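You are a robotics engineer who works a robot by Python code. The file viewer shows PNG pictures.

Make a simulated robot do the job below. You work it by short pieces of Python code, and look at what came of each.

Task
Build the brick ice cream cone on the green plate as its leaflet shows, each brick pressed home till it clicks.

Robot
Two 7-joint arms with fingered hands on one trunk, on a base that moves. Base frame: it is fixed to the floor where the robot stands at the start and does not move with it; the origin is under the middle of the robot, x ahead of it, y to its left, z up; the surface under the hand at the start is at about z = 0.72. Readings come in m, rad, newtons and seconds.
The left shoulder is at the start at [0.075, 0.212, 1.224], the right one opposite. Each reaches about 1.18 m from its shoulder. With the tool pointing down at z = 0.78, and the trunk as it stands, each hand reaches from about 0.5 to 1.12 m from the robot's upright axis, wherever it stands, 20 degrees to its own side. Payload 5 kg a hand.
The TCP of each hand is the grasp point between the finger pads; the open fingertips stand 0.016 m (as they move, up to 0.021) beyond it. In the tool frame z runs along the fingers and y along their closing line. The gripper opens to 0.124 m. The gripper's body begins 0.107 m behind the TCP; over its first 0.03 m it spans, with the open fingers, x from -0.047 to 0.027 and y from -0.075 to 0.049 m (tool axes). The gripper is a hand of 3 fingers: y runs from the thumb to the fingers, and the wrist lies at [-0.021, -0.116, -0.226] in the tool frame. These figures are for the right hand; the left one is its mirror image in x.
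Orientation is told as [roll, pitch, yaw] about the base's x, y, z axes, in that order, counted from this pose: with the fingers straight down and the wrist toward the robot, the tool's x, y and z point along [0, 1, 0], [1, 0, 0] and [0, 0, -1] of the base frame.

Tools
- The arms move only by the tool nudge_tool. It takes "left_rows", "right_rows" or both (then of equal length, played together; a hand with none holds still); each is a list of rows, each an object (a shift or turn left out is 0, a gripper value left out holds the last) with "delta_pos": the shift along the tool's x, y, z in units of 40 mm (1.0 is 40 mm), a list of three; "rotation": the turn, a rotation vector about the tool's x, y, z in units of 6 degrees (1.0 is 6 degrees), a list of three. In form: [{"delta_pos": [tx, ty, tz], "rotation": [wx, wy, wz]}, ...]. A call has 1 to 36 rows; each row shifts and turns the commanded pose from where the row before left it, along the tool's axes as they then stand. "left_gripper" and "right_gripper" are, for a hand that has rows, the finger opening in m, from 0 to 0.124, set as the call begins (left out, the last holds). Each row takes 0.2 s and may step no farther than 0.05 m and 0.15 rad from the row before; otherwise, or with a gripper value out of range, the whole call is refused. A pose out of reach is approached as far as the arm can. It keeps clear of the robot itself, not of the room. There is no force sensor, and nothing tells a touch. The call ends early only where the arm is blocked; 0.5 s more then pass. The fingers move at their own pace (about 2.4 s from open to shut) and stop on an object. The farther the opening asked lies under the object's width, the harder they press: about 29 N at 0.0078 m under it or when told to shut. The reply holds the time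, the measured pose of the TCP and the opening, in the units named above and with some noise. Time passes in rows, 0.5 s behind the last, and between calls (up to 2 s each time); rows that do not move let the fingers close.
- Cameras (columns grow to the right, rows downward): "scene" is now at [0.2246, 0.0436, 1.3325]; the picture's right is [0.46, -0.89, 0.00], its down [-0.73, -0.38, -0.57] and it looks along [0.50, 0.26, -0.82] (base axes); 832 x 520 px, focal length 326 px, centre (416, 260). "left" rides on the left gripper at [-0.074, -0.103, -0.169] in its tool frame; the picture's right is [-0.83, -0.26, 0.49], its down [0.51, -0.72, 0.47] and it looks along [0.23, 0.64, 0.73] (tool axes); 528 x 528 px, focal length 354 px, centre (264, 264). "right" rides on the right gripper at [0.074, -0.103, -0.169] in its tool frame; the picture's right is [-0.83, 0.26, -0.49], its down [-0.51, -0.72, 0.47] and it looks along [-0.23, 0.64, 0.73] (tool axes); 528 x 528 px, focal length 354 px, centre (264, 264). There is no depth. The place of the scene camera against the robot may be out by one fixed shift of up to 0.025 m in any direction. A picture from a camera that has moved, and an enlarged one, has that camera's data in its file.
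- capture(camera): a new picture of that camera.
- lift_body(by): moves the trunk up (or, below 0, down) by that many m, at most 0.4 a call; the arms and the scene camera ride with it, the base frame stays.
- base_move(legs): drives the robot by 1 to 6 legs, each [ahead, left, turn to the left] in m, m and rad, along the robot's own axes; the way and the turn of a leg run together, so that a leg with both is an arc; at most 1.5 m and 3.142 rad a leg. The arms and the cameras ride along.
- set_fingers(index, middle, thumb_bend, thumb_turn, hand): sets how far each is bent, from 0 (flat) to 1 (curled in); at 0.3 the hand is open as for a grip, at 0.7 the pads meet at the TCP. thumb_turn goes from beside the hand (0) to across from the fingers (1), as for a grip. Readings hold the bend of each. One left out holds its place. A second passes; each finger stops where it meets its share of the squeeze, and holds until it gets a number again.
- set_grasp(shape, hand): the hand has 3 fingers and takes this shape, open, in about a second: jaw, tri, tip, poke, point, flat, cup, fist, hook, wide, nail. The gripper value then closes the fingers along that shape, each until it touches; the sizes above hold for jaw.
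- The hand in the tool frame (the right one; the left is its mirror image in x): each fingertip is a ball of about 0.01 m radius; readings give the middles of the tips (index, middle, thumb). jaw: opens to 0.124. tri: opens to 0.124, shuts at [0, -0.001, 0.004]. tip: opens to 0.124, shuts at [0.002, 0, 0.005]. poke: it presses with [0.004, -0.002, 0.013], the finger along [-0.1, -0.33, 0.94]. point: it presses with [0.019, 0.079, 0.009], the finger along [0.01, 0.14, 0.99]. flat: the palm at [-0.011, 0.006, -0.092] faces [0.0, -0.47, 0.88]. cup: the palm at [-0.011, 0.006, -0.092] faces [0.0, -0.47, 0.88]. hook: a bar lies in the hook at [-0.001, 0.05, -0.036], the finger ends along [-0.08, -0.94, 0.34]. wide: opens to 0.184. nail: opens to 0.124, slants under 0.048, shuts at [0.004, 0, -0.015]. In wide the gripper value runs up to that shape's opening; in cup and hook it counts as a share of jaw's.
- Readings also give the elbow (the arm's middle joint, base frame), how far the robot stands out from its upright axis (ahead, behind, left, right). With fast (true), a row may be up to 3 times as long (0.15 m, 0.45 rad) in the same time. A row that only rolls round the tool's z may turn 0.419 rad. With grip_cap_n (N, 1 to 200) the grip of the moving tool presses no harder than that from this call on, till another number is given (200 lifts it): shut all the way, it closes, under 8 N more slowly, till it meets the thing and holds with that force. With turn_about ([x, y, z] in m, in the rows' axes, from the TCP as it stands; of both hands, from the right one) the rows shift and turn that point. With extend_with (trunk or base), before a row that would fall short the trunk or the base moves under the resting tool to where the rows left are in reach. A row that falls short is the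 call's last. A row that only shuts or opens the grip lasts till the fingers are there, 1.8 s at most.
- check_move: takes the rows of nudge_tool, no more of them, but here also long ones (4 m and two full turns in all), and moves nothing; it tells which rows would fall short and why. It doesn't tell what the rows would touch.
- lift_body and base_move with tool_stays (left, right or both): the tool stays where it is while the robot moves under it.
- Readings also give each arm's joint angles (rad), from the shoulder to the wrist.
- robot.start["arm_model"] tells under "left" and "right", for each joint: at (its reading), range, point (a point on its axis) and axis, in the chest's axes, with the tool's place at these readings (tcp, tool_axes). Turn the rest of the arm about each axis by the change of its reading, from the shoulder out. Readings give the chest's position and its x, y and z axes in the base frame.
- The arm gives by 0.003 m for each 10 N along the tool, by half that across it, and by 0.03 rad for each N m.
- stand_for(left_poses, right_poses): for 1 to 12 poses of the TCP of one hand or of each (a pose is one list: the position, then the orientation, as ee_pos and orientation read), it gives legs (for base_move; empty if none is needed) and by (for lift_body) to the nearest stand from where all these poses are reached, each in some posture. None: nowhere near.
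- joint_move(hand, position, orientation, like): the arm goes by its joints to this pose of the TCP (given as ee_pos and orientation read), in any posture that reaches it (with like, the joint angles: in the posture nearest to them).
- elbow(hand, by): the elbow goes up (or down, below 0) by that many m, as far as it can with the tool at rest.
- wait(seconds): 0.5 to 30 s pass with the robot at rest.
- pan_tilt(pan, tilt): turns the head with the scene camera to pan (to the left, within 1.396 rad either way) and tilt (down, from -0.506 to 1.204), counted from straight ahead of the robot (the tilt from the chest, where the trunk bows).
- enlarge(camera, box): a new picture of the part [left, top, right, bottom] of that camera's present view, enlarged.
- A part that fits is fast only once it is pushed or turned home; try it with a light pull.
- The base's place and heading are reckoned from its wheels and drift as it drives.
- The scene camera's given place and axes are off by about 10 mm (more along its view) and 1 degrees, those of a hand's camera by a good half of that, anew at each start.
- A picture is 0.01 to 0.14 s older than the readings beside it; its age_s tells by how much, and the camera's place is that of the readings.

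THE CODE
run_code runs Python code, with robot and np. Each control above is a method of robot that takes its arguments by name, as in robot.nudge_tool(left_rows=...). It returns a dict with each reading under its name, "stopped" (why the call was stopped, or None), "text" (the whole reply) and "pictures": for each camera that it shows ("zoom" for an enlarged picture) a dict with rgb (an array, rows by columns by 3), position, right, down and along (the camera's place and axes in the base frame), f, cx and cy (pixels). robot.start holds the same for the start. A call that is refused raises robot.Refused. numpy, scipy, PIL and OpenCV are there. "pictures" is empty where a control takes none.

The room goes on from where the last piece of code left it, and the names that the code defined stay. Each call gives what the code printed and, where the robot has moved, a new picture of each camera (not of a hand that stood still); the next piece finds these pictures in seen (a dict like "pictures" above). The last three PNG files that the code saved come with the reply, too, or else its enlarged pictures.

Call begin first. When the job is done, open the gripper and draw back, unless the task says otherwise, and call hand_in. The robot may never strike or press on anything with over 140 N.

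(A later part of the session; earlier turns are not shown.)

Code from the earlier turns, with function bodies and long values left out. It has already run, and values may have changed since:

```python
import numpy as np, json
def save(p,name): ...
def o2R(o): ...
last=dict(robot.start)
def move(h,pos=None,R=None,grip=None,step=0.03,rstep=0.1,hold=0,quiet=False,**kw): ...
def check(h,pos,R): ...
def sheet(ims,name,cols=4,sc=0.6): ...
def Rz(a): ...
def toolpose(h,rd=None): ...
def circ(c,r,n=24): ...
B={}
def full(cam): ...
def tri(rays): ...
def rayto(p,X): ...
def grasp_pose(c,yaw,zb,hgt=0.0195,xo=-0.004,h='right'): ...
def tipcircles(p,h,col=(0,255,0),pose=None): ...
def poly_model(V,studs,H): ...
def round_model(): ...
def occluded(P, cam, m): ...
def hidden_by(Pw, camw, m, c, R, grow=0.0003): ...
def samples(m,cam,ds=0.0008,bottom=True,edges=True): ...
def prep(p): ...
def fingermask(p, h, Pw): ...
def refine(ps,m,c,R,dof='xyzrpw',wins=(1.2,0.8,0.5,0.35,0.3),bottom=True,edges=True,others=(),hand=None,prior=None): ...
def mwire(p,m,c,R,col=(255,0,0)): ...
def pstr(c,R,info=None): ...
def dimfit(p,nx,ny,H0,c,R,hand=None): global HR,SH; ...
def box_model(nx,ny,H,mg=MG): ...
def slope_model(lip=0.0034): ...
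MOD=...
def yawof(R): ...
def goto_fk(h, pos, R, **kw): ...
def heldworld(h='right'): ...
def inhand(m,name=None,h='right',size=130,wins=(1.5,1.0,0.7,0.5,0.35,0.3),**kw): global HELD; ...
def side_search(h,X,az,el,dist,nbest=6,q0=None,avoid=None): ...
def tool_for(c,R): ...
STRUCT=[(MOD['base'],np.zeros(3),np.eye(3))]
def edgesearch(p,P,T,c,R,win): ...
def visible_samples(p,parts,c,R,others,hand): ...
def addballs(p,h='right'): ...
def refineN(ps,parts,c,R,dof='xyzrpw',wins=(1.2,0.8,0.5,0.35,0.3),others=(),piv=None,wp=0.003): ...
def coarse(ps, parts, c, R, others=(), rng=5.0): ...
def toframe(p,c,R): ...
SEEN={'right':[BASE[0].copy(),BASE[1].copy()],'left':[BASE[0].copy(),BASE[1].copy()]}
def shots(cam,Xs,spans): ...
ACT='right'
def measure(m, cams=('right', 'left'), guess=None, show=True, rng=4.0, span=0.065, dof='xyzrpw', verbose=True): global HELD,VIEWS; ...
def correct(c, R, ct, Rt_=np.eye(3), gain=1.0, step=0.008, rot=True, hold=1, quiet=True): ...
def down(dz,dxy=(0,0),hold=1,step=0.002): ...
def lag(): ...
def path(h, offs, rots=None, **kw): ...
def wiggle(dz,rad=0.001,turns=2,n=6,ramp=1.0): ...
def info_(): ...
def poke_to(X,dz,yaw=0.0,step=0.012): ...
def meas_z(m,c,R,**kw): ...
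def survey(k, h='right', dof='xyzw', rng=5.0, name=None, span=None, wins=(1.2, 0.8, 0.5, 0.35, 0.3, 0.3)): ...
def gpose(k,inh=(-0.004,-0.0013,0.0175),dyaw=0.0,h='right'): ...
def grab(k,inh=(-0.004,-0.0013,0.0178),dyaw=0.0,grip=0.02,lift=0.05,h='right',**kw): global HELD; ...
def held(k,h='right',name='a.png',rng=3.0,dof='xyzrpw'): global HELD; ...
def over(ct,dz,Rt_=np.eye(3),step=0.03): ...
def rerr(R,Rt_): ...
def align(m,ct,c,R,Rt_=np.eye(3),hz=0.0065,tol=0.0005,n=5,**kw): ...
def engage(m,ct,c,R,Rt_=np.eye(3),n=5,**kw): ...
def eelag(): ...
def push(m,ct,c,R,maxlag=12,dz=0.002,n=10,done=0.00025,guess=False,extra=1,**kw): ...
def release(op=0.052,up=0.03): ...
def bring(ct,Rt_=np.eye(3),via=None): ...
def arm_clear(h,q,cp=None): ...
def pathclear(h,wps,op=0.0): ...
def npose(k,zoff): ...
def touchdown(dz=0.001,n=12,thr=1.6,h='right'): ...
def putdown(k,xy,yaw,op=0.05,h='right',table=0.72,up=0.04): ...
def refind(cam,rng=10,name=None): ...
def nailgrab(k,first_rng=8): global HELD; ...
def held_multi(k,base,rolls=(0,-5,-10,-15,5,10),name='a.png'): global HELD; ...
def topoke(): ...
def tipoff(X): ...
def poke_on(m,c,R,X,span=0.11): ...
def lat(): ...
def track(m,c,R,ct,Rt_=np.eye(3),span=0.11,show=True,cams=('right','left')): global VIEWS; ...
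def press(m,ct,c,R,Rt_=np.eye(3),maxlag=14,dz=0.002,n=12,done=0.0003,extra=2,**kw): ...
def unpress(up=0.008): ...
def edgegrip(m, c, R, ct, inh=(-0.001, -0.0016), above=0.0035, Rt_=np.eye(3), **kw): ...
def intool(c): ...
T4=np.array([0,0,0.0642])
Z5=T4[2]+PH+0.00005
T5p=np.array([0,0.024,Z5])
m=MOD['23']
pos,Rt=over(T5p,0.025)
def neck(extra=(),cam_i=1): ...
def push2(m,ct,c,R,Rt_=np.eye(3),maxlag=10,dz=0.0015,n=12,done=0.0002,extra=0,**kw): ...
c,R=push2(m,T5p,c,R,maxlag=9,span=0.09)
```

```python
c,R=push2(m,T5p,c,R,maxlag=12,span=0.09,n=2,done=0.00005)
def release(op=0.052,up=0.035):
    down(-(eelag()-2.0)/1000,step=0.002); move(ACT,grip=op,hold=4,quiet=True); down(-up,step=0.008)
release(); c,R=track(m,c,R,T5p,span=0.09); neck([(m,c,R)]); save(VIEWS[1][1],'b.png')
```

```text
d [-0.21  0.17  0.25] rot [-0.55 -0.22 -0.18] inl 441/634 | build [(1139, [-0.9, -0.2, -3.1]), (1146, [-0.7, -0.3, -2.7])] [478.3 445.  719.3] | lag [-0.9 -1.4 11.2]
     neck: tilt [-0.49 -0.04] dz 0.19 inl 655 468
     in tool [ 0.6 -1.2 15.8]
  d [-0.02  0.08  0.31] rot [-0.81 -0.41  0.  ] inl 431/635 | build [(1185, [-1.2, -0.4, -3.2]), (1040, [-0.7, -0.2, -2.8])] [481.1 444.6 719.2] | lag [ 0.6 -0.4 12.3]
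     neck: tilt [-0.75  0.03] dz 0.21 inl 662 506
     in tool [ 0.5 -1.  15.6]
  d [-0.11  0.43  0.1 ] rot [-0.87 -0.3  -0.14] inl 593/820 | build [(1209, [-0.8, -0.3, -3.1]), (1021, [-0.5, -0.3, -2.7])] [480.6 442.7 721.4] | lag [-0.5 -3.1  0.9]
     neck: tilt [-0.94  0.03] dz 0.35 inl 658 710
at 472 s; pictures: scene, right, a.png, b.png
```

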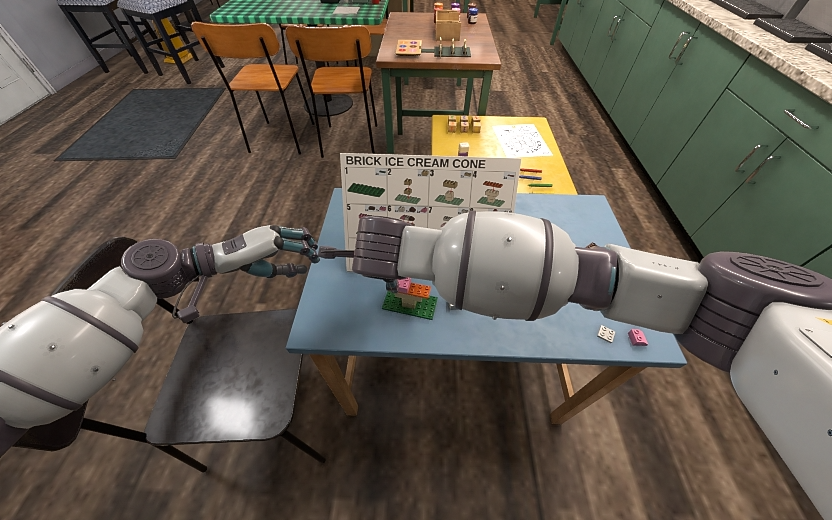

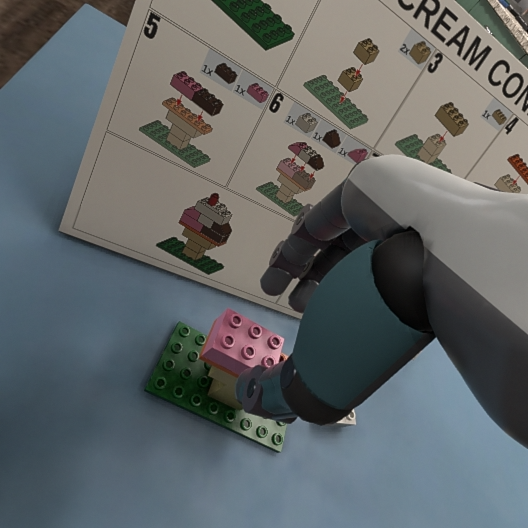

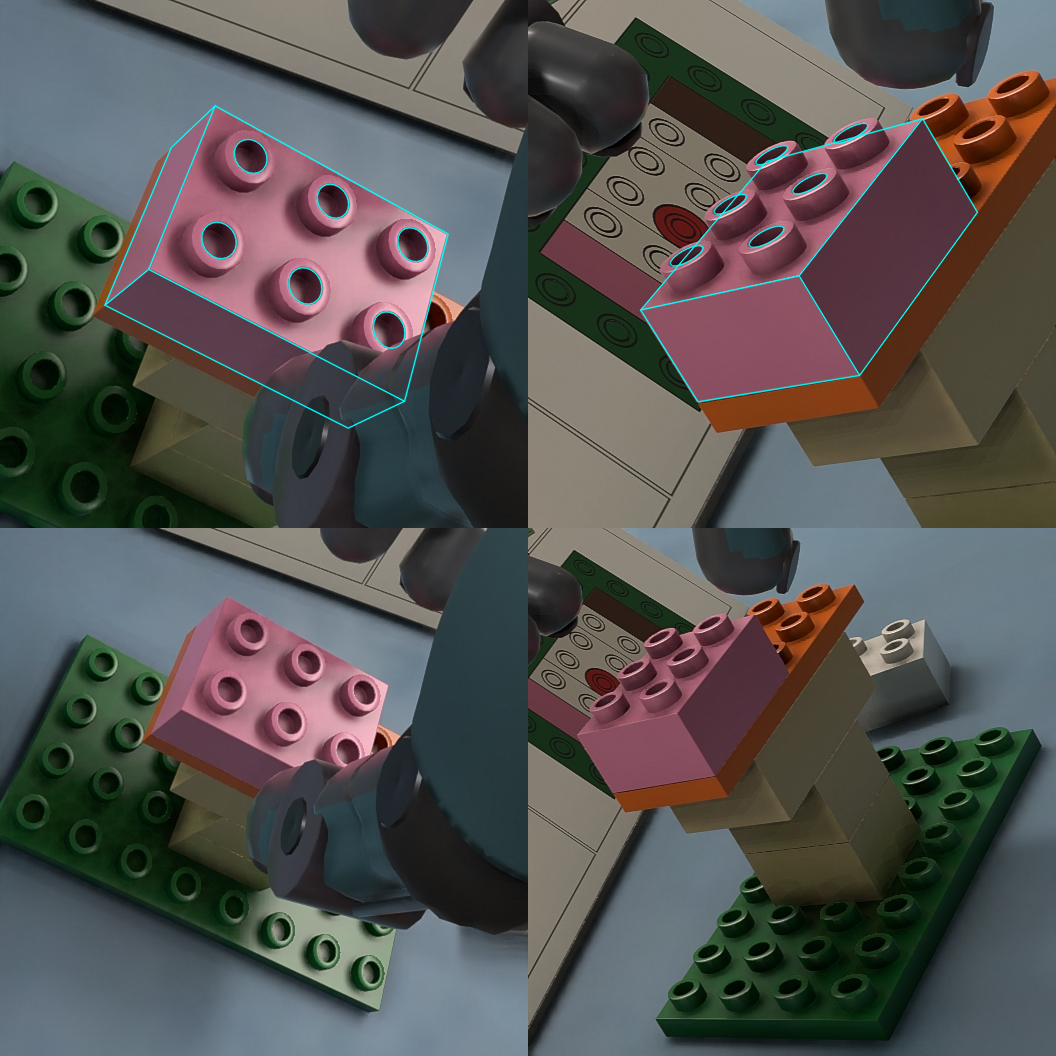

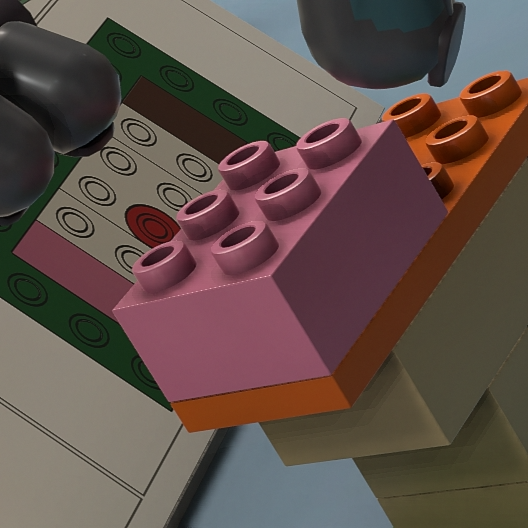

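```python
STRUCT.append((MOD['23'],T5p,np.eye(3)))
def buildpose(cams=('right','left'),show=True):
    global VIEWS; VIEWS=[]
    for cam in cams:
        c0,R0_=SEEN[cam]; top=STRUCT[-1][1][2]+0.015
        ps=shots(cam,[c0+[0,0,top*0.5],c0+[0,0,top-0.02]],[max(0.16,top*1.1+0.06),0.11])
        c1=coarse(ps,STRUCT,c0,R0_,(),4); c1,R1,info=refineN(ps,STRUCT,c1,R0_,wins=(1.2,0.8,0.5,0.35,0.3,0.3)); SEEN[cam]=[c1,R1]; VIEWS.append([toframe(p,c1,R1) for p in ps])
        print('  ',cam,pstr(c1,R1),info['inl'],end='')
    print(' lag',lat())
    if show: sheet([v[1]['rgb'] for v in VIEWS]+[v[0]['rgb'] for v in VIEWS],'a.png',len(VIEWS),1)
def sidegrip(X,inh=(0.0,-0.0016),zin=0.0045,grip=0.02):
    # fingers on both long faces, ball centres at the point X of the build
    v=np.array([inh[0],inh[1],zin])
    def pose():
        c0,Rb=SEEN['right']; Rt=o2R([0,0,yawof(Rb)]); return c0+Rb@np.array(X)-Rt@v,Rt
    pos,Rt=pose(); pt,_=toolpose('right'); goto_fk('right',np.r_[pos[:2],max(pt[2],pos[2]+0.02)],Rt,step=0.01,quiet=True)
    goto_fk('right',pos+[0,0,0.008],Rt,step=0.008,hold=1,quiet=True); buildpose(('right',),False)
    for i in range(3):
        pos,Rt=pose(); pt,_=toolpose('right'); print('  hand off',((pt-pos)*1000).round(1))
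        if np.abs(pt-pos).max()<0.0009: break
        goto_fk('right',pt+(pos-pt)*[0.8,0.8,1],Rt,step=0.004,hold=1,quiet=True); buildpose(('right',),False)
    move('right',grip=grip,hold=3,quiet=True); print(last['right_opening'])
sidegrip([0,-0.022,T4[2]+0.004]); buildpose(); neck()
for i in range(5):
    down(0.0015); buildpose(); neck()
    if eelag()>6.5: break
```

```text
right c [479.1  442.73 720.02] rpy [-1.35 -0.41 -3.28] 2113 lag [-2.3 -1.8  0.3]
  hand off [-0.1  0.3  9. ]
   right c [479.85 442.18 719.93] rpy [-1.5  -0.26 -3.18] 2106 lag [-0.5 -2.9  0.9]
  hand off [ 1.  -0.3  0.1]
   right c [479.87 442.49 719.74] rpy [-1.39 -0.31 -3.2 ] 2087 lag [-0.2 -2.7  0.7]
  hand off [ 0.   0.6 -0.2]
0.0242
   right c [479.51 443.19 719.5 ] rpy [-1.33 -0.04 -4.79] 1918   left c [480.05 439.81 722.33] rpy [-0.91  0.09 -4.42] 1523 lag [-0.2 -2.9  0.6]
     neck: tilt [-0.93 -0.07] dz 0.32 inl 735 1073
   right c [479.62 443.26 719.95] rpy [-1.26 -0.31 -4.44] 1931   left c [480.18 440.23 721.77] rpy [-0.82 -0.11 -4.05] 1585 lag [ 0.2 -1.8  2. ]
     neck: tilt [-0.86 -0.15] dz 0.32 inl 734 1062
   right c [479.93 444.32 719.68] rpy [-0.84 -0.04 -4.3 ] 2227   left c [478.74 443.62 722.46] rpy [-0.54 -0.02 -3.72] 1867 lag [-0.6 -2.4  3.2]
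     neck: tilt [-0.25  0.22] dz 0.25 inl 688 1056
   right c [478.63 445.06 719.01] rpy [-0.68  0.02 -4.14] 2175   left c [478.64 443.78 722.54] rpy [-0.49 -0.06 -3.65] 1883 lag [-0.7 -2.4  4.5]
     neck: tilt [-0.14  0.2 ] dz 0.26 inl 688 1042
   right c [478.91 445.44 718.72] rpy [-0.56 -0.04 -4.14] 2169   left c [479.17 444.94 722.92] rpy [-0.32 -0.25 -3.65] 1907 lag [-0.3 -2.1  5.5]
     neck: tilt [ 0.06 -0.06] dz 0.26 inl 697 1055
   right c [479.51 445.43 718.89] rpy [-0.55 -0.19 -4.13] 2121   left c [479.3  444.91 722.9 ] rpy [-0.29 -0.27 -3.59] 1946 lag [-0.3 -2.1  7. ]
     neck: tilt [ 0.07 -0.08] dz 0.27 inl 756 1031
at 482 s; pictures: scene, right, a.png
```

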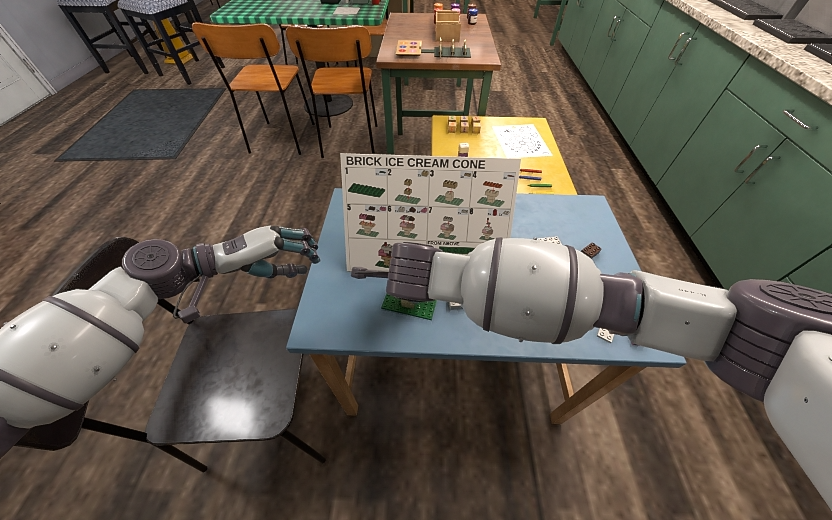

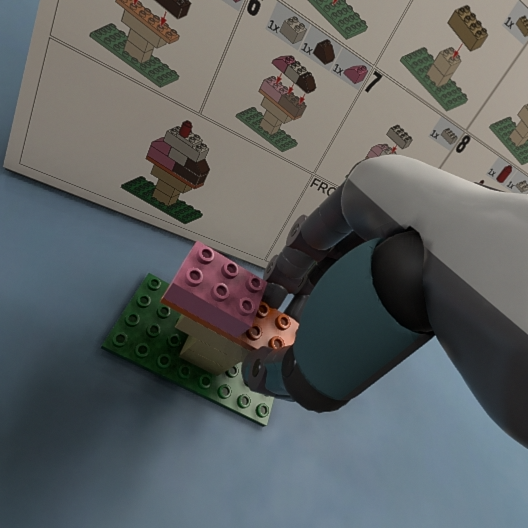

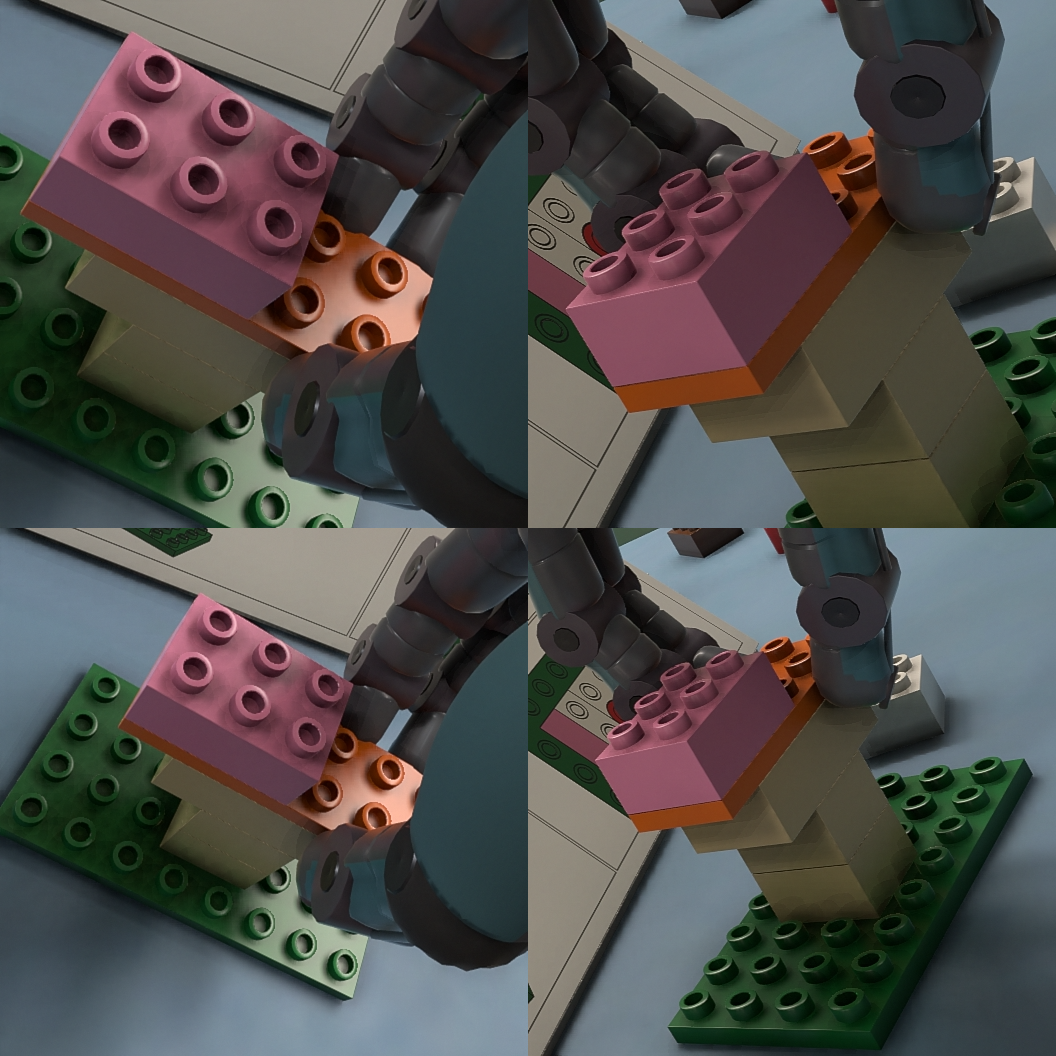

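```python
release(up=0.06)
move('right',[0.50,0.20,0.86],[0,0,20],quiet=True)
B['brown23']['pose']=(np.array([0.7396,-0.0168,0.72]),Rz(np.radians(47)))
inh=(-0.001,-0.0016,0.0178)
pos,Rt=gpose('brown23',inh)
pathclear('right',[(np.array([0.62,0.02,0.84]),Rt),(pos+[0,0,0.07],Rt),(pos,Rt)],0.052)
print(check('right',pos+[0,0,0.07],Rt))
move('right',[0.62,0.02,0.84],Rt,quiet=True); move('right',pos+[0,0,0.07],Rt,quiet=True); move('right',pos+[0,0,0.035],Rt,step=0.015,hold=1); print(last['right_joint angles'])
survey('brown23',rng=9,name='b.png')
```

```text
[0.62 0.02 0.84] hand 0.102 arm 0.296 ikerr 0.00 mg 0.56
[ 0.74  -0.015  0.808] hand 0.152 arm 0.301 ikerr 0.00 mg 0.90
[ 0.74  -0.015  0.738] hand 0.190 arm 0.289 ikerr 0.00 mg 0.74
every row is in reach
right fingertips at the last pose, as now bent (base frame): [[0.758, 0.016, 0.803], [0.776, -0.001, 0.803], [0.715, -0.044, 0.805]]
right t=494.1 pos [ 0.7389 -0.0167  0.7735] ori(deg) [ 0.06 -0.34 46.93] open 0.0515 | err mm [-1.1 -1.8  0.7] deg [ 0.29 -0.19 -0.07] stopped None
[1.532, 0.674, -1.515, 0.857, 2.011, -0.749, -0.949]
brown23 c [736.69 -16.78 720.43] rpy [ 0.    0.   46.91] inl 262/410 rms 0.066 sd [0.13 0.04 0.21 0.03]
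at 494 s; pictures: scene, right, b.png
```

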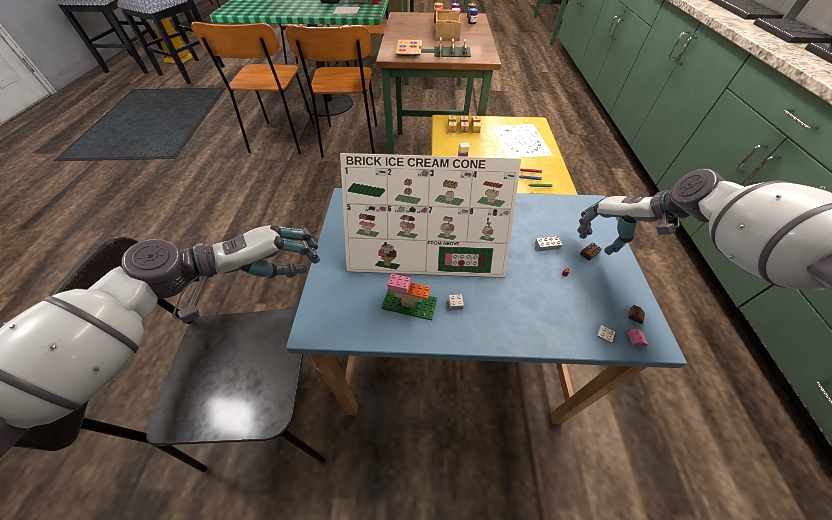

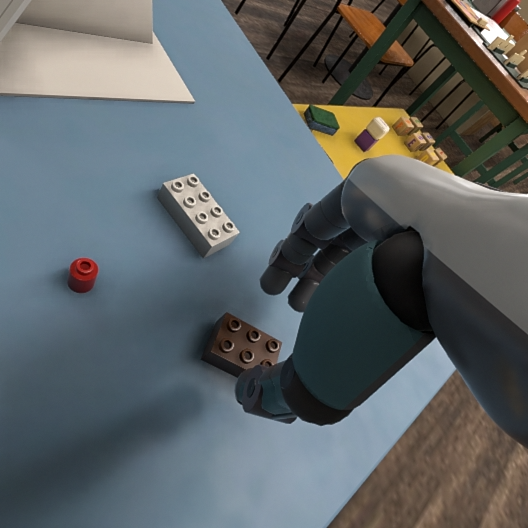

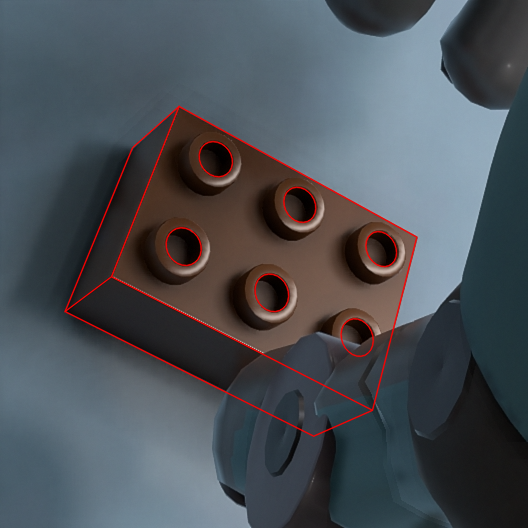

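```python
grab('brown23',inh,lift=0.07)
T5b=np.array([0,-0.024,Z5]); m=MOD['23']
move('right',[0.60,0.02,0.845],step=0.025,quiet=True); move('right',[0.48,0.25,0.85],[0,0,5],step=0.025,quiet=True)
pos,Rt=over(T5b+[0,-0.004,0],0.028)
move('right',pos+[0,0,0.012],Rt,step=0.02,quiet=True); goto_fk('right',pos,Rt,step=0.008,hold=1); print(last['right_joint angles'])
held('brown23'); c,R=measure(m,rng=6,span=0.08)
```

```text
brown23 c [736.72 -17.24 719.75] rpy [ 0.    0.   46.97] inl 226/401 rms 0.064 sd [0.15 0.04 0.21 0.03]
brown23 c [736.35 -17.03 718.7 ] rpy [ 0.    0.   46.86] inl 251/385 rms 0.071 sd [0.16 0.04 0.22 0.03]
before closing, in tool [-0.2 -1.  19.8]
0.0259 [[0.0084, 0.023, 0.0056], [-0.0153, 0.0222, 0.0053], [-0.0002, -0.0238, 0.0027]]
in hand c [-0.68 -1.14 19.33] rpy [-0.68 -0.29 -3.16] inl 237/308 rms 0.046 sd [0.11 0.04 0.16 0.03 0.03 0.02]
right t=509.2 pos [0.4797 0.42   0.8359] ori(deg) [ 0.46  0.06 -1.2 ] open 0.0258 | err mm [ 0.  -1.3  0.7] deg [ 0.54 -0.1   0.03] stopped None
[1.515, 0.387, -1.646, 1.888, 0.482, -1.482, 1.616]
in hand c [-0.78 -1.96 19.02] rpy [-0.7  -0.1  -2.01] inl 197/305 rms 0.051 sd [0.11 0.06 0.17 0.03 0.04 0.02]
  right build c [481.04 444.31 718.91] rpy [-0.6  -0.2  -4.07] inl 1505/2286 rms 0.074 sd [0.04 0.02 0.08 0.01 0.01 0.01]
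  left build c [480.24 445.68 722.58] rpy [-0.3  -0.27 -3.37] inl 1409/2676 rms 0.074 sd [0.05 0.06 0.03 0.01 0.01 0.01]
  piece c [-5.000e-02 -2.661e+01  9.566e+01] rpy [0.37 0.56 0.96] inl 412/651 rms 0.065 sd [0.03 0.02 0.02 0.02 0.03 0.02]
  in hand c [-1.3  -1.24 20.41] rpy [-0.52  0.33 -1.95]
at 509 s; pictures: scene, right, a.png
```

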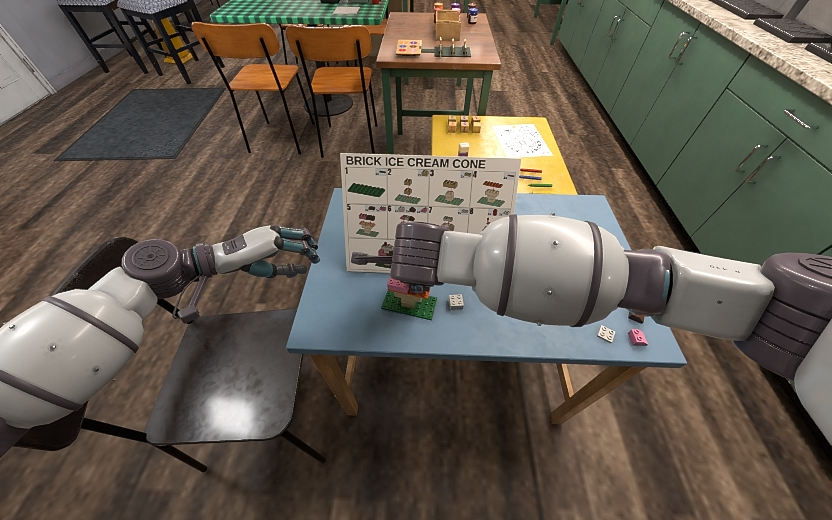

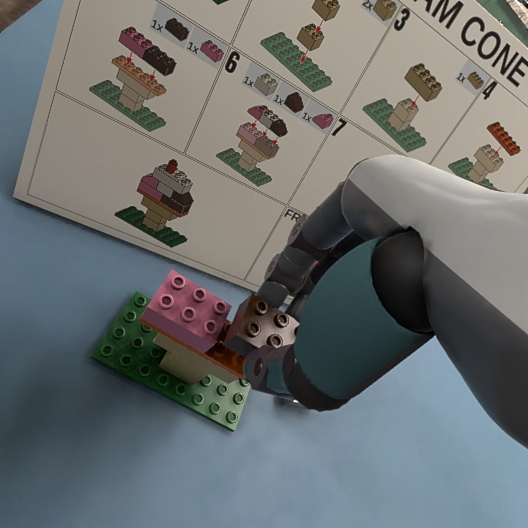

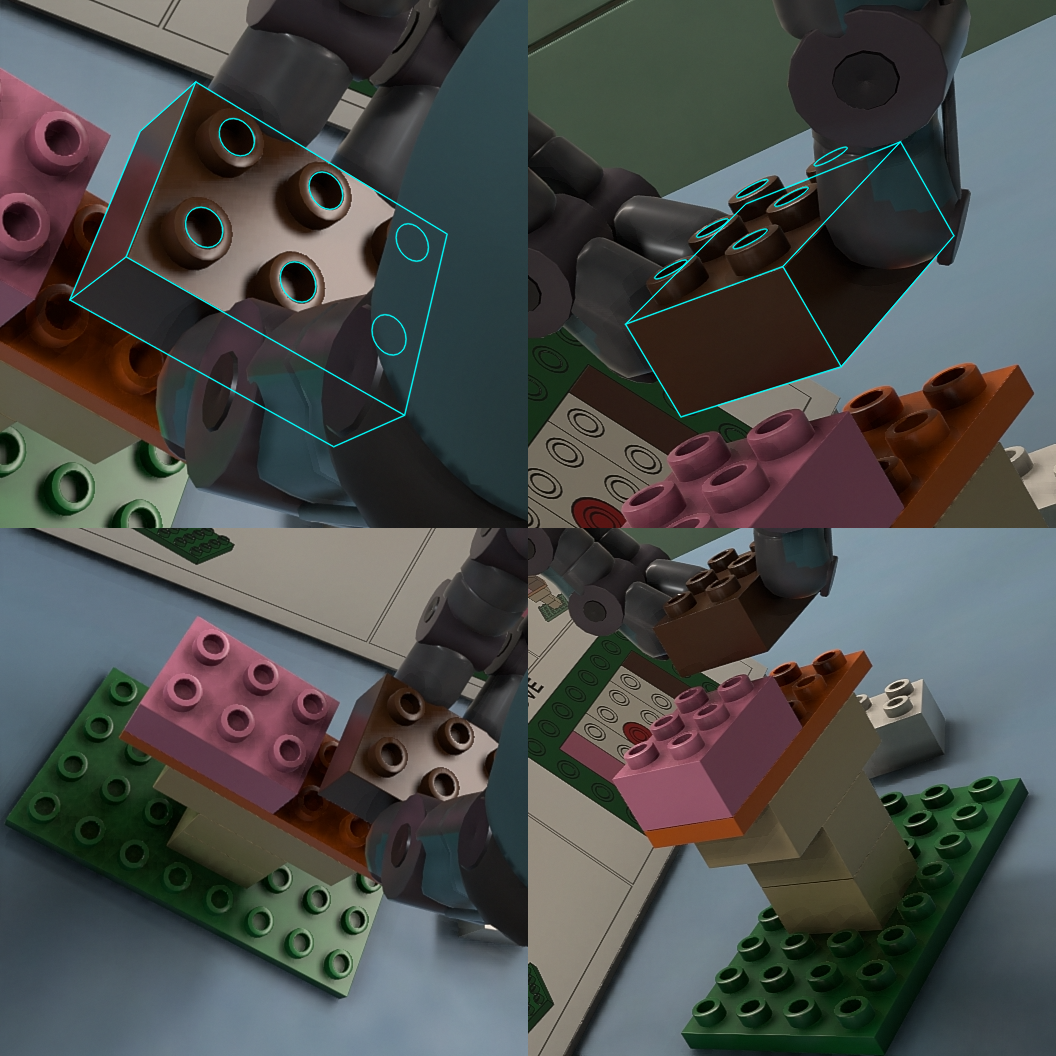

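```python
correct(c,R,T5b+[0,-0.0025,0.010],step=0.004); c,R=measure(m,span=0.08,verbose=False)
c,R=align(m,T5b+[0,-0.0002,0],c,R,span=0.08); print(lat())
c,R=engage(m,T5b,c,R,span=0.08); print(lat())
```

```text
piece c [  1.46 -26.83  81.18] rpy [-0.26  0.02 -0.25] inl 396/613 rms 0.060 sd [0.03 0.02 0.02 0.02 0.03 0.02]
  piece c [ -0.57 -24.24  77.43] rpy [-0.36 -0.06  0.22] inl 372/567 rms 0.063 sd [0.03 0.03 0.02 0.03 0.03 0.03]
  piece c [ -0.46 -24.1   77.28] rpy [-0.42 -0.12  0.25] inl 388/564 rms 0.064 sd [0.03 0.03 0.02 0.02 0.03 0.03]
[-0.7 -1.4  2.6]
lag [ 0.95 -1.82  2.32]
  piece c [  0.97 -25.08  74.86] rpy [-0.33 -0.07  0.25] inl 356/561 rms 0.062 sd [0.03 0.03 0.02 0.02 0.03 0.03]
lag [ 1.81 -1.67  2.77]
  piece c [ -0.15 -24.18  74.18] rpy [-0.48 -0.13 -0.24] inl 371/558 rms 0.063 sd [0.03 0.03 0.02 0.02 0.03 0.03]
engaged
[-0.4 -1.7  2.6]
at 513 s; pictures: scene, right, a.png
```

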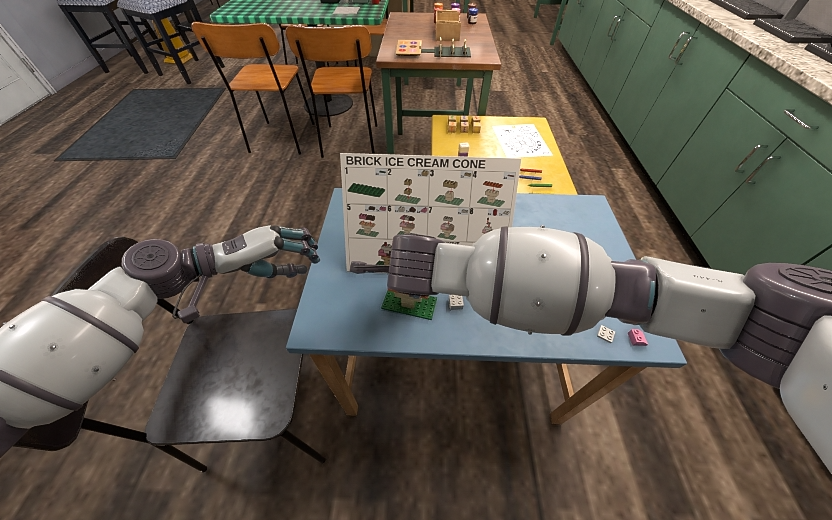

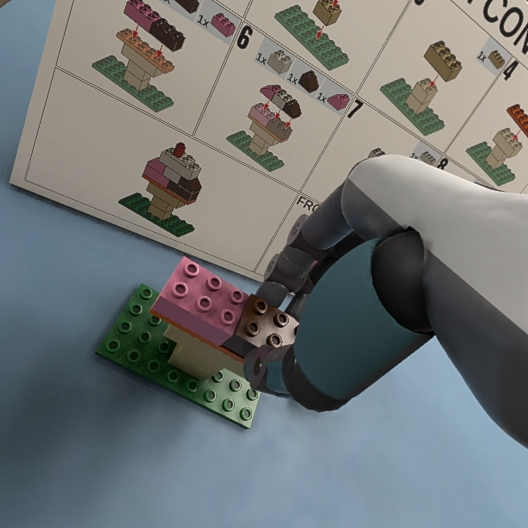

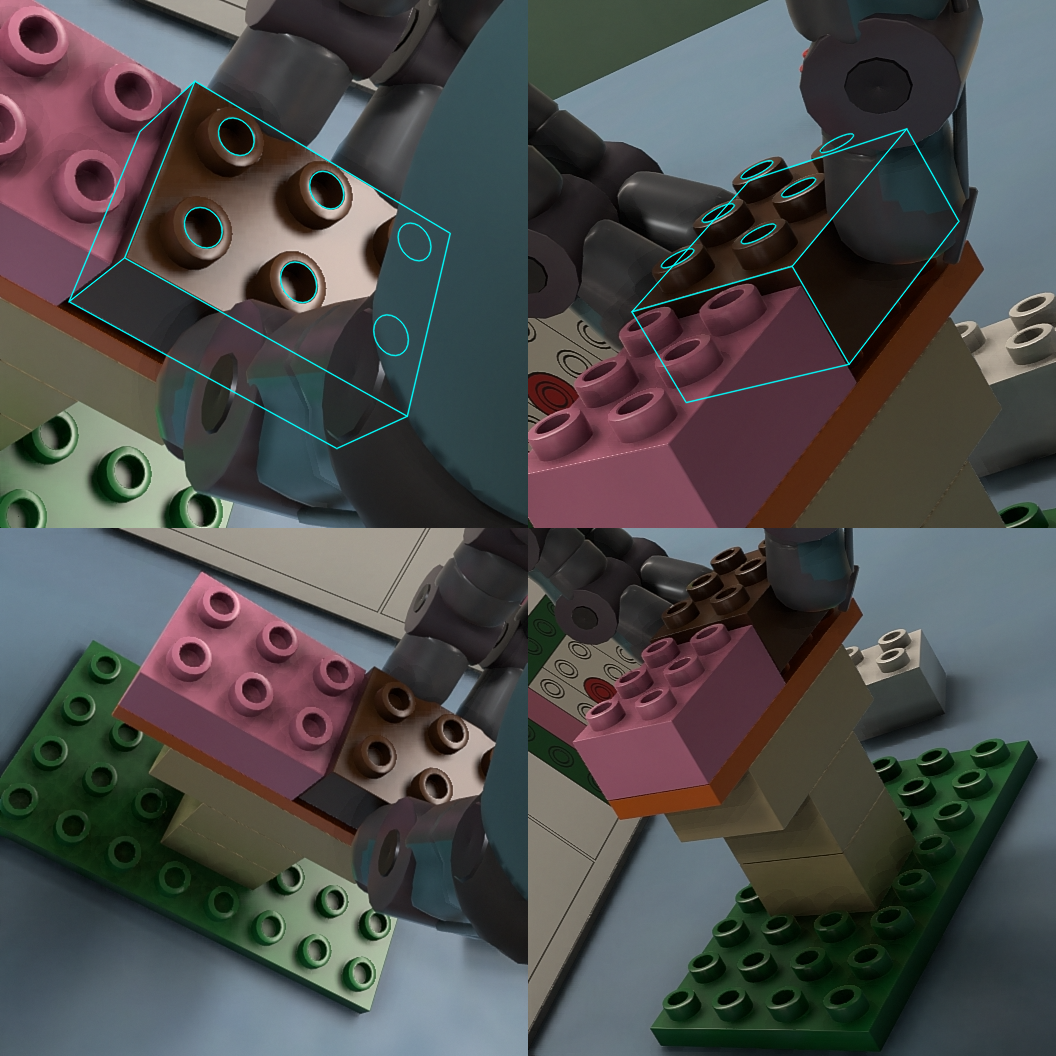

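```python
c,R=push2(m,T5b,c,R,maxlag=9.5,span=0.09,done=0.00025)
```

```text
d [-0.16 -0.22  3.38] rot [-0.46 -0.24 -0.32] inl 355/550 | build [(1479, [-0.6, -0.2, -3.6]), (1591, [-0.3, -0.3, -3.0])] [480.  444.9 718.4] | lag [-0.9 -1.7  3.8]
     neck: tilt [-0.02 -0.19] dz 0.34 inl 645 972
     in tool [-1.1 -1.1 20.1]
  d [-0.19 -0.19  3.25] rot [-0.65 -0.21 -0.47] inl 321/544 | build [(1573, [-0.4, -0.2, -3.6]), (1630, [-0.3, -0.3, -3.0])] [480.7 445.1 719.4] | lag [ 0.2 -2.3  4.5]
     neck: tilt [-0.02 -0.23] dz 0.32 inl 671 960
     in tool [-1.  -1.2 19.9]
  d [-0.21 -0.16  3.07] rot [-0.82 -0.11 -0.73] inl 320/539 | build [(1479, [-0.5, -0.2, -3.7]), (1641, [-0.3, -0.3, -3.0])] [480.3 444.4 718.1] | lag [ 0.3 -2.2  5.7]
     neck: tilt [-0.02 -0.25] dz 0.30 inl 654 952
     in tool [-1.1 -1.3 19.8]
  d [-0.14 -0.19  2.81] rot [-0.5  -0.02 -0.72] inl 301/539 | build [(1471, [-0.4, -0.1, -3.6]), (1575, [-0.2, -0.2, -3.0])] [480.5 443.6 718.2] | lag [ 0.4 -2.7  6.1]
     neck: tilt [ 0.19 -0.23] dz 0.36 inl 662 928
     in tool [-1.  -1.3 19.8]
  d [-0.13 -0.23  2.65] rot [-0.67 -0.09 -0.6 ] inl 313/537 | build [(1516, [-0.3, -0.2, -3.6]), (1579, [-0.2, -0.2, -2.9])] [480.6 444.4 719.2] | lag [ 0.4 -2.7  7.3]
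     neck: tilt [ 0.21 -0.19] dz 0.34 inl 655 907
     in tool [-1.  -1.3 19.7]
  d [-0.2   0.01  1.43] rot [-1.2  -0.28 -0.63] inl 306/526 | build [(1469, [-0.1, -0.2, -3.5]), (1476, [-0.1, -0.3, -2.9])] [480.3 445.9 719.4] | lag [-0.2 -2.2  8. ]
     neck: tilt [ 0.44 -0.21] dz 0.32 inl 652 885
     in tool [-1.  -1.3 19.6]
  d [-0.19  0.21  0.22] rot [-0.46 -0.88 -0.75] inl 258/519 | build [(1423, [-0.1, -0.1, -3.5]), (1454, [-0.1, -0.3, -2.9])] [480.2 444.6 718.9] | lag [-0.5 -3.   8.6]
     neck: tilt [ 0.51 -0.11] dz 0.29 inl 657 823
     in tool [-1.  -1.5 19.4]
  d [-0.07 -0.   -0.27] rot [ 0.32 -0.4  -0.79] inl 260/513 | build [(1514, [-0.1, -0.2, -3.5]), (1427, [-0.1, -0.3, -2.9])] [480.6 444.  719.1] | lag [-0.4 -3.2  9.6]
     neck: tilt [ 0.52 -0.17] dz 0.32 inl 680 835
     in tool [-1.  -1.4 19.4]
lag limit
at 518 s; pictures: scene, right, a.png
```

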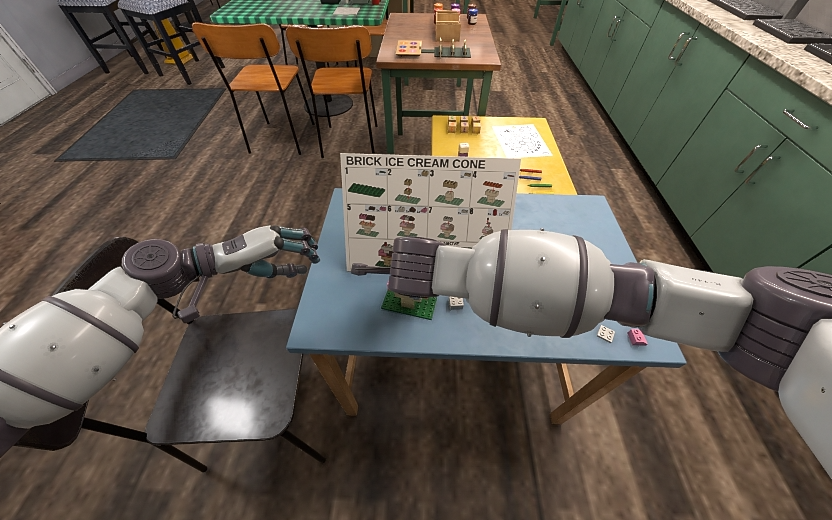

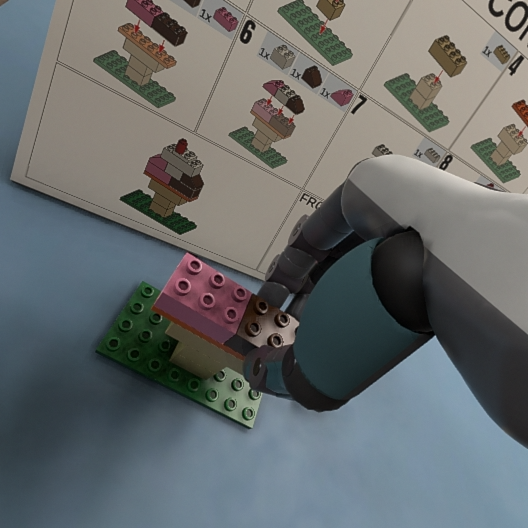

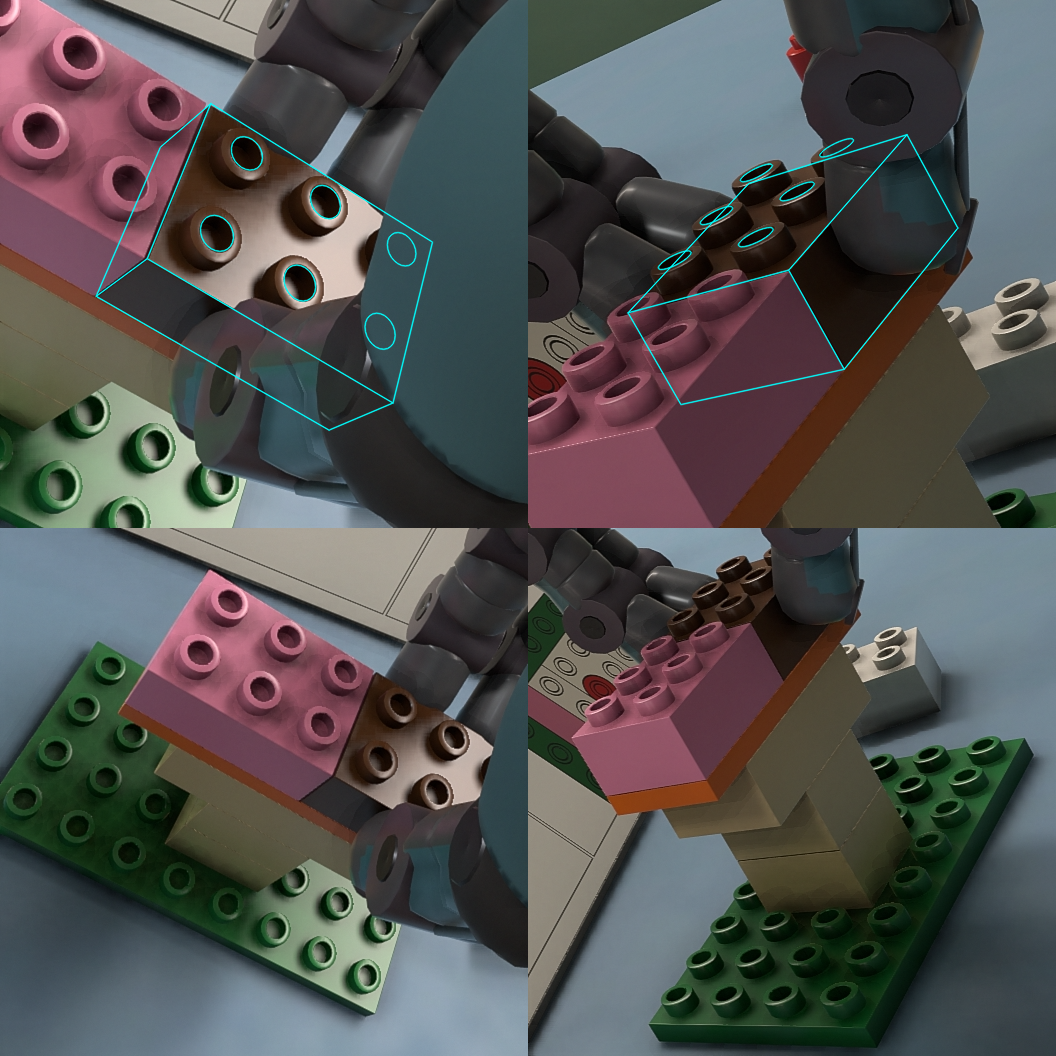

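```python
release(up=0.03); c,R=track(m,c,R,T5b,span=0.09); neck([(m,c,R)])
STRUCT.append((MOD['23'],T5b,np.eye(3)))
sidegrip([0,0,Z5+0.013],inh=(-0.001,-0.0016)); buildpose(); neck()
for i in range(8):
    down(0.0018); buildpose(); neck()
    if eelag()>12: break
release(up=0.04); buildpose(); neck()
```

```text
d [ 0.1  -0.04 -0.23] rot [ 0.34 -0.6  -0.53] inl 367/673 | build [(1503, [-0.3, -0.1, -3.7]), (1569, [-0.1, -0.3, -3.1])] [477.5 444.1 719.1] | lag [ 0.4 -3.1  0.2]
     neck: tilt [ 0.45 -0.19] dz 0.32 inl 660 882
   right c [477.84 444.14 718.18] rpy [-0.23 -0.03 -3.64] 2067 lag [-0.2 -2.4  0.8]
  hand off [-0.6 -1.8  5.7]
   right c [479.12 443.47 718.77] rpy [-0.21 -0.06 -3.75] 2012 lag [ 0.7 -5.2  2. ]
  hand off [ 0.2 -0.8 -0.1]
0.0278
   right c [479.75 444.4  718.95] rpy [ 0.04  0.16 -4.43] 2035   left c [478.97 444.14 723.44] rpy [ 0.09  0.02 -3.8 ] 1705 lag [ 0.7 -5.3  1.9]
     neck: tilt [0.38 0.12] dz -0.00 inl 725 939
   right c [480.48 444.04 718.98] rpy [-0.23 -0.14 -4.41] 2042   left c [479.58 444.03 722.64] rpy [-0.17 -0.14 -3.8 ] 1685 lag [ 0.2 -3.9  2.5]
     neck: tilt [ 0.47 -0.13] dz 0.19 inl 680 1067
   right c [480.74 446.22 720.29] rpy [-0.49 -0.19 -4.47] 2126   left c [480.43 445.15 722.79] rpy [-0.19 -0.31 -3.93] 1910 lag [-0.  -3.2  3.9]
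     neck: tilt [ 0.07 -0.11] dz 0.21 inl 714 1095
   right c [481.23 445.34 719.97] rpy [-0.57 -0.22 -4.57] 2192   left c [480.58 444.5  723.77] rpy [-0.31 -0.32 -3.99] 1951 lag [ 0.2 -2.8  5.3]
     neck: tilt [ 0.02 -0.13] dz 0.22 inl 725 1070
   right c [479.95 446.69 720.22] rpy [-0.51 -0.13 -4.44] 2059   left c [479.53 445.7  723.82] rpy [-0.29 -0.32 -3.8 ] 1986 lag [ 0.2 -2.9  7. ]
     neck: tilt [0.04 0.22] dz -0.10 inl 684 1035
   right c [479.18 447.09 720.12] rpy [-0.32  0.14 -4.47] 2060   left c [479.77 445.48 723.73] rpy [-0.32 -0.33 -3.84] 1923 lag [ 1.4 -2.8  7.9]
     neck: tilt [ 0.05 -0.08] dz 0.19 inl 737 1036
   right c [481.19 446.41 719.61] rpy [-0.53 -0.17 -4.35] 2089   left c [481.3  445.52 721.78] rpy [-0.2  -0.32 -3.8 ] 1957 lag [ 1.3 -2.8  9.5]
     neck: tilt [ 0.07 -0.09] dz 0.15 inl 694 1049
   right c [479.55 446.68 720.11] rpy [-0.5  -0.05 -4.42] 2032   left c [480.   444.82 723.51] rpy [-0.31 -0.31 -3.83] 1968 lag [ 1.4 -2.7 11.1]
     neck: tilt [ 0.04 -0.05] dz 0.19 inl 725 1043
   right c [479.84 445.56 719.85] rpy [-0.63 -0.12 -4.46] 2064   left c [480.11 444.68 723.49] rpy [-0.34 -0.35 -3.84] 1960 lag [ 1.3 -2.5 12.8]
     neck: tilt [-0.02 -0.08] dz 0.19 inl 729 1052
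   right c [478.97 445.15 718.42] rpy [-0.54 -0.15 -4.18] 2216   left c [477.82 444.26 721.68] rpy [-0.38 -0.19 -3.53] 2403 lag [-0.8 -2.3  1.8]
     neck: tilt [ 0.01 -0.08] dz 0.25 inl 691 1592
at 538 s; pictures: scene, right, a.png
```

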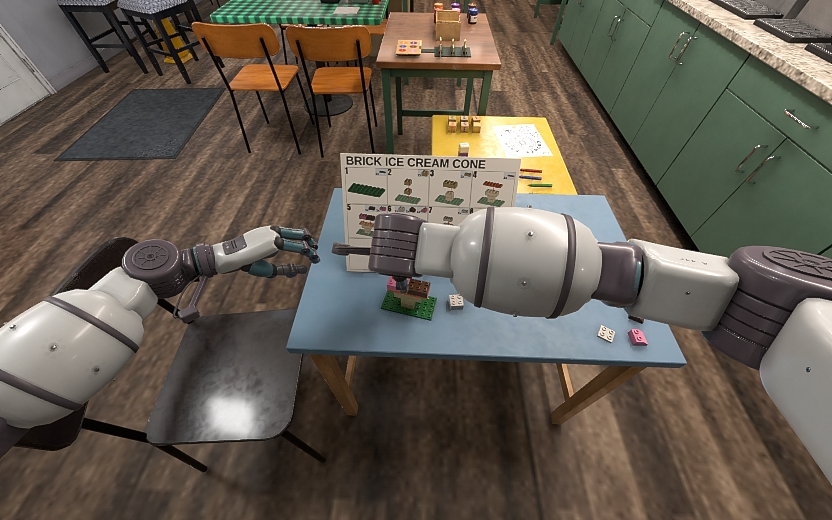

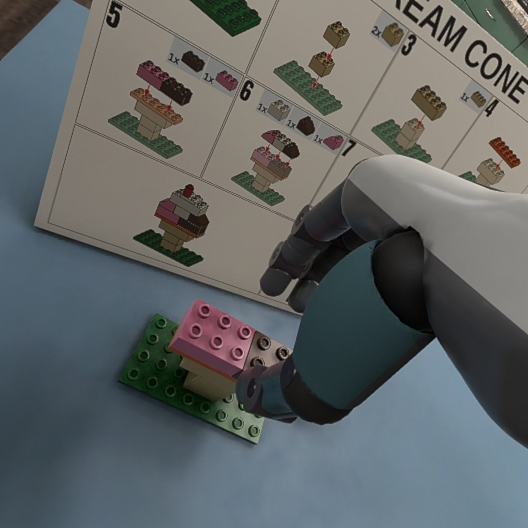

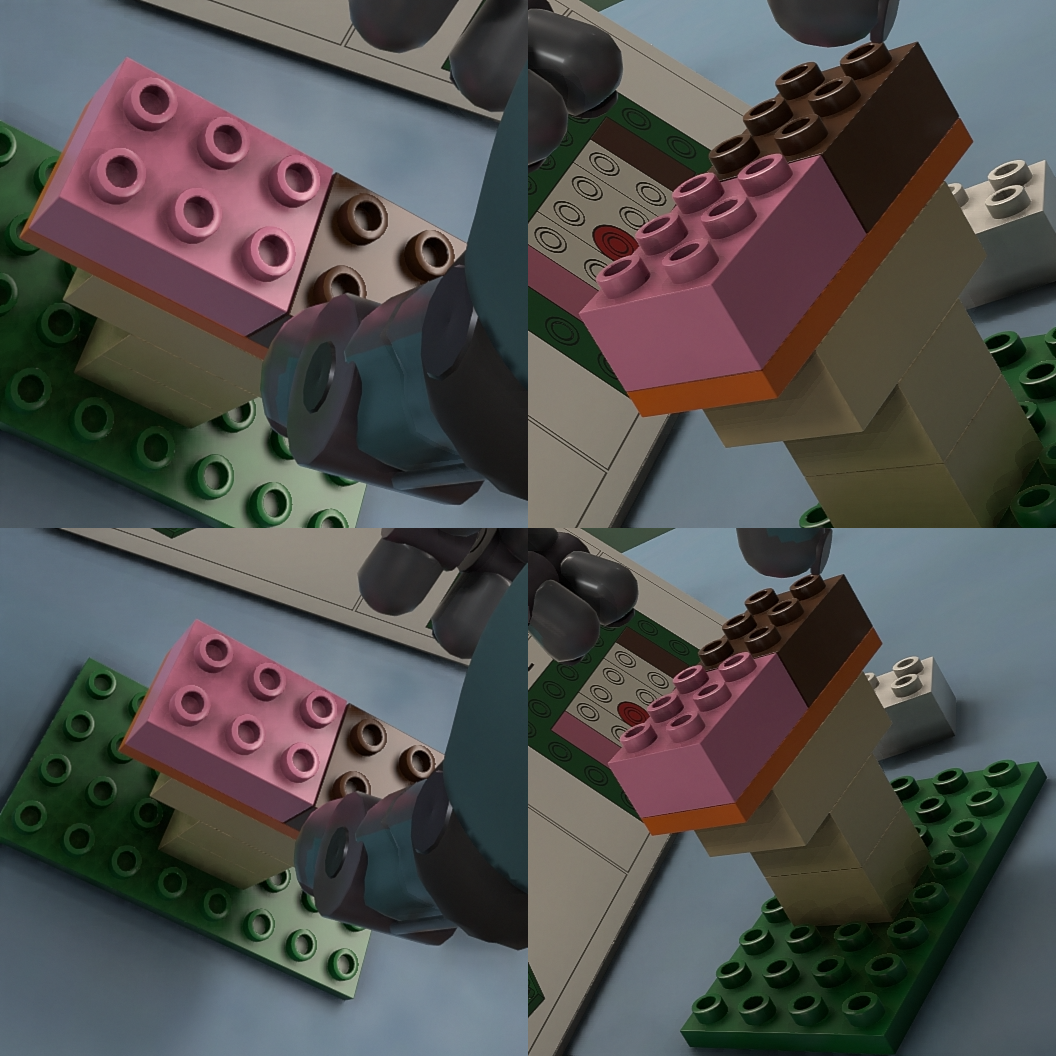

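```python
down(-0.02,step=0.01)
TG=SEEN['right'][0]+[0,0,0.06]
rs=side_search('right',TG,-125,14,0.30,5)
```

```text
(-10, -40, 50) [0.517 0.281 0.801] [431. 194.] leaf 0.086 zmin 0.771 mg 0.65 elbow [ 0.17 -0.23  1.11]
(-30, -30, 60) [0.525 0.261 0.809] [412. 116.] leaf 0.088 zmin 0.783 mg 0.57 elbow [ 0.2  -0.23  1.14]
(-40, -20, 70) [0.522 0.273 0.81 ] [349. 109.] leaf 0.090 zmin 0.788 mg 0.55 elbow [ 0.22 -0.22  1.15]
(-40, -30, 70) [0.523 0.278 0.834] [410. 140.] leaf 0.103 zmin 0.808 mg 0.55 elbow [ 0.2  -0.22  1.15]
at 539 s; pictures: scene, right
```

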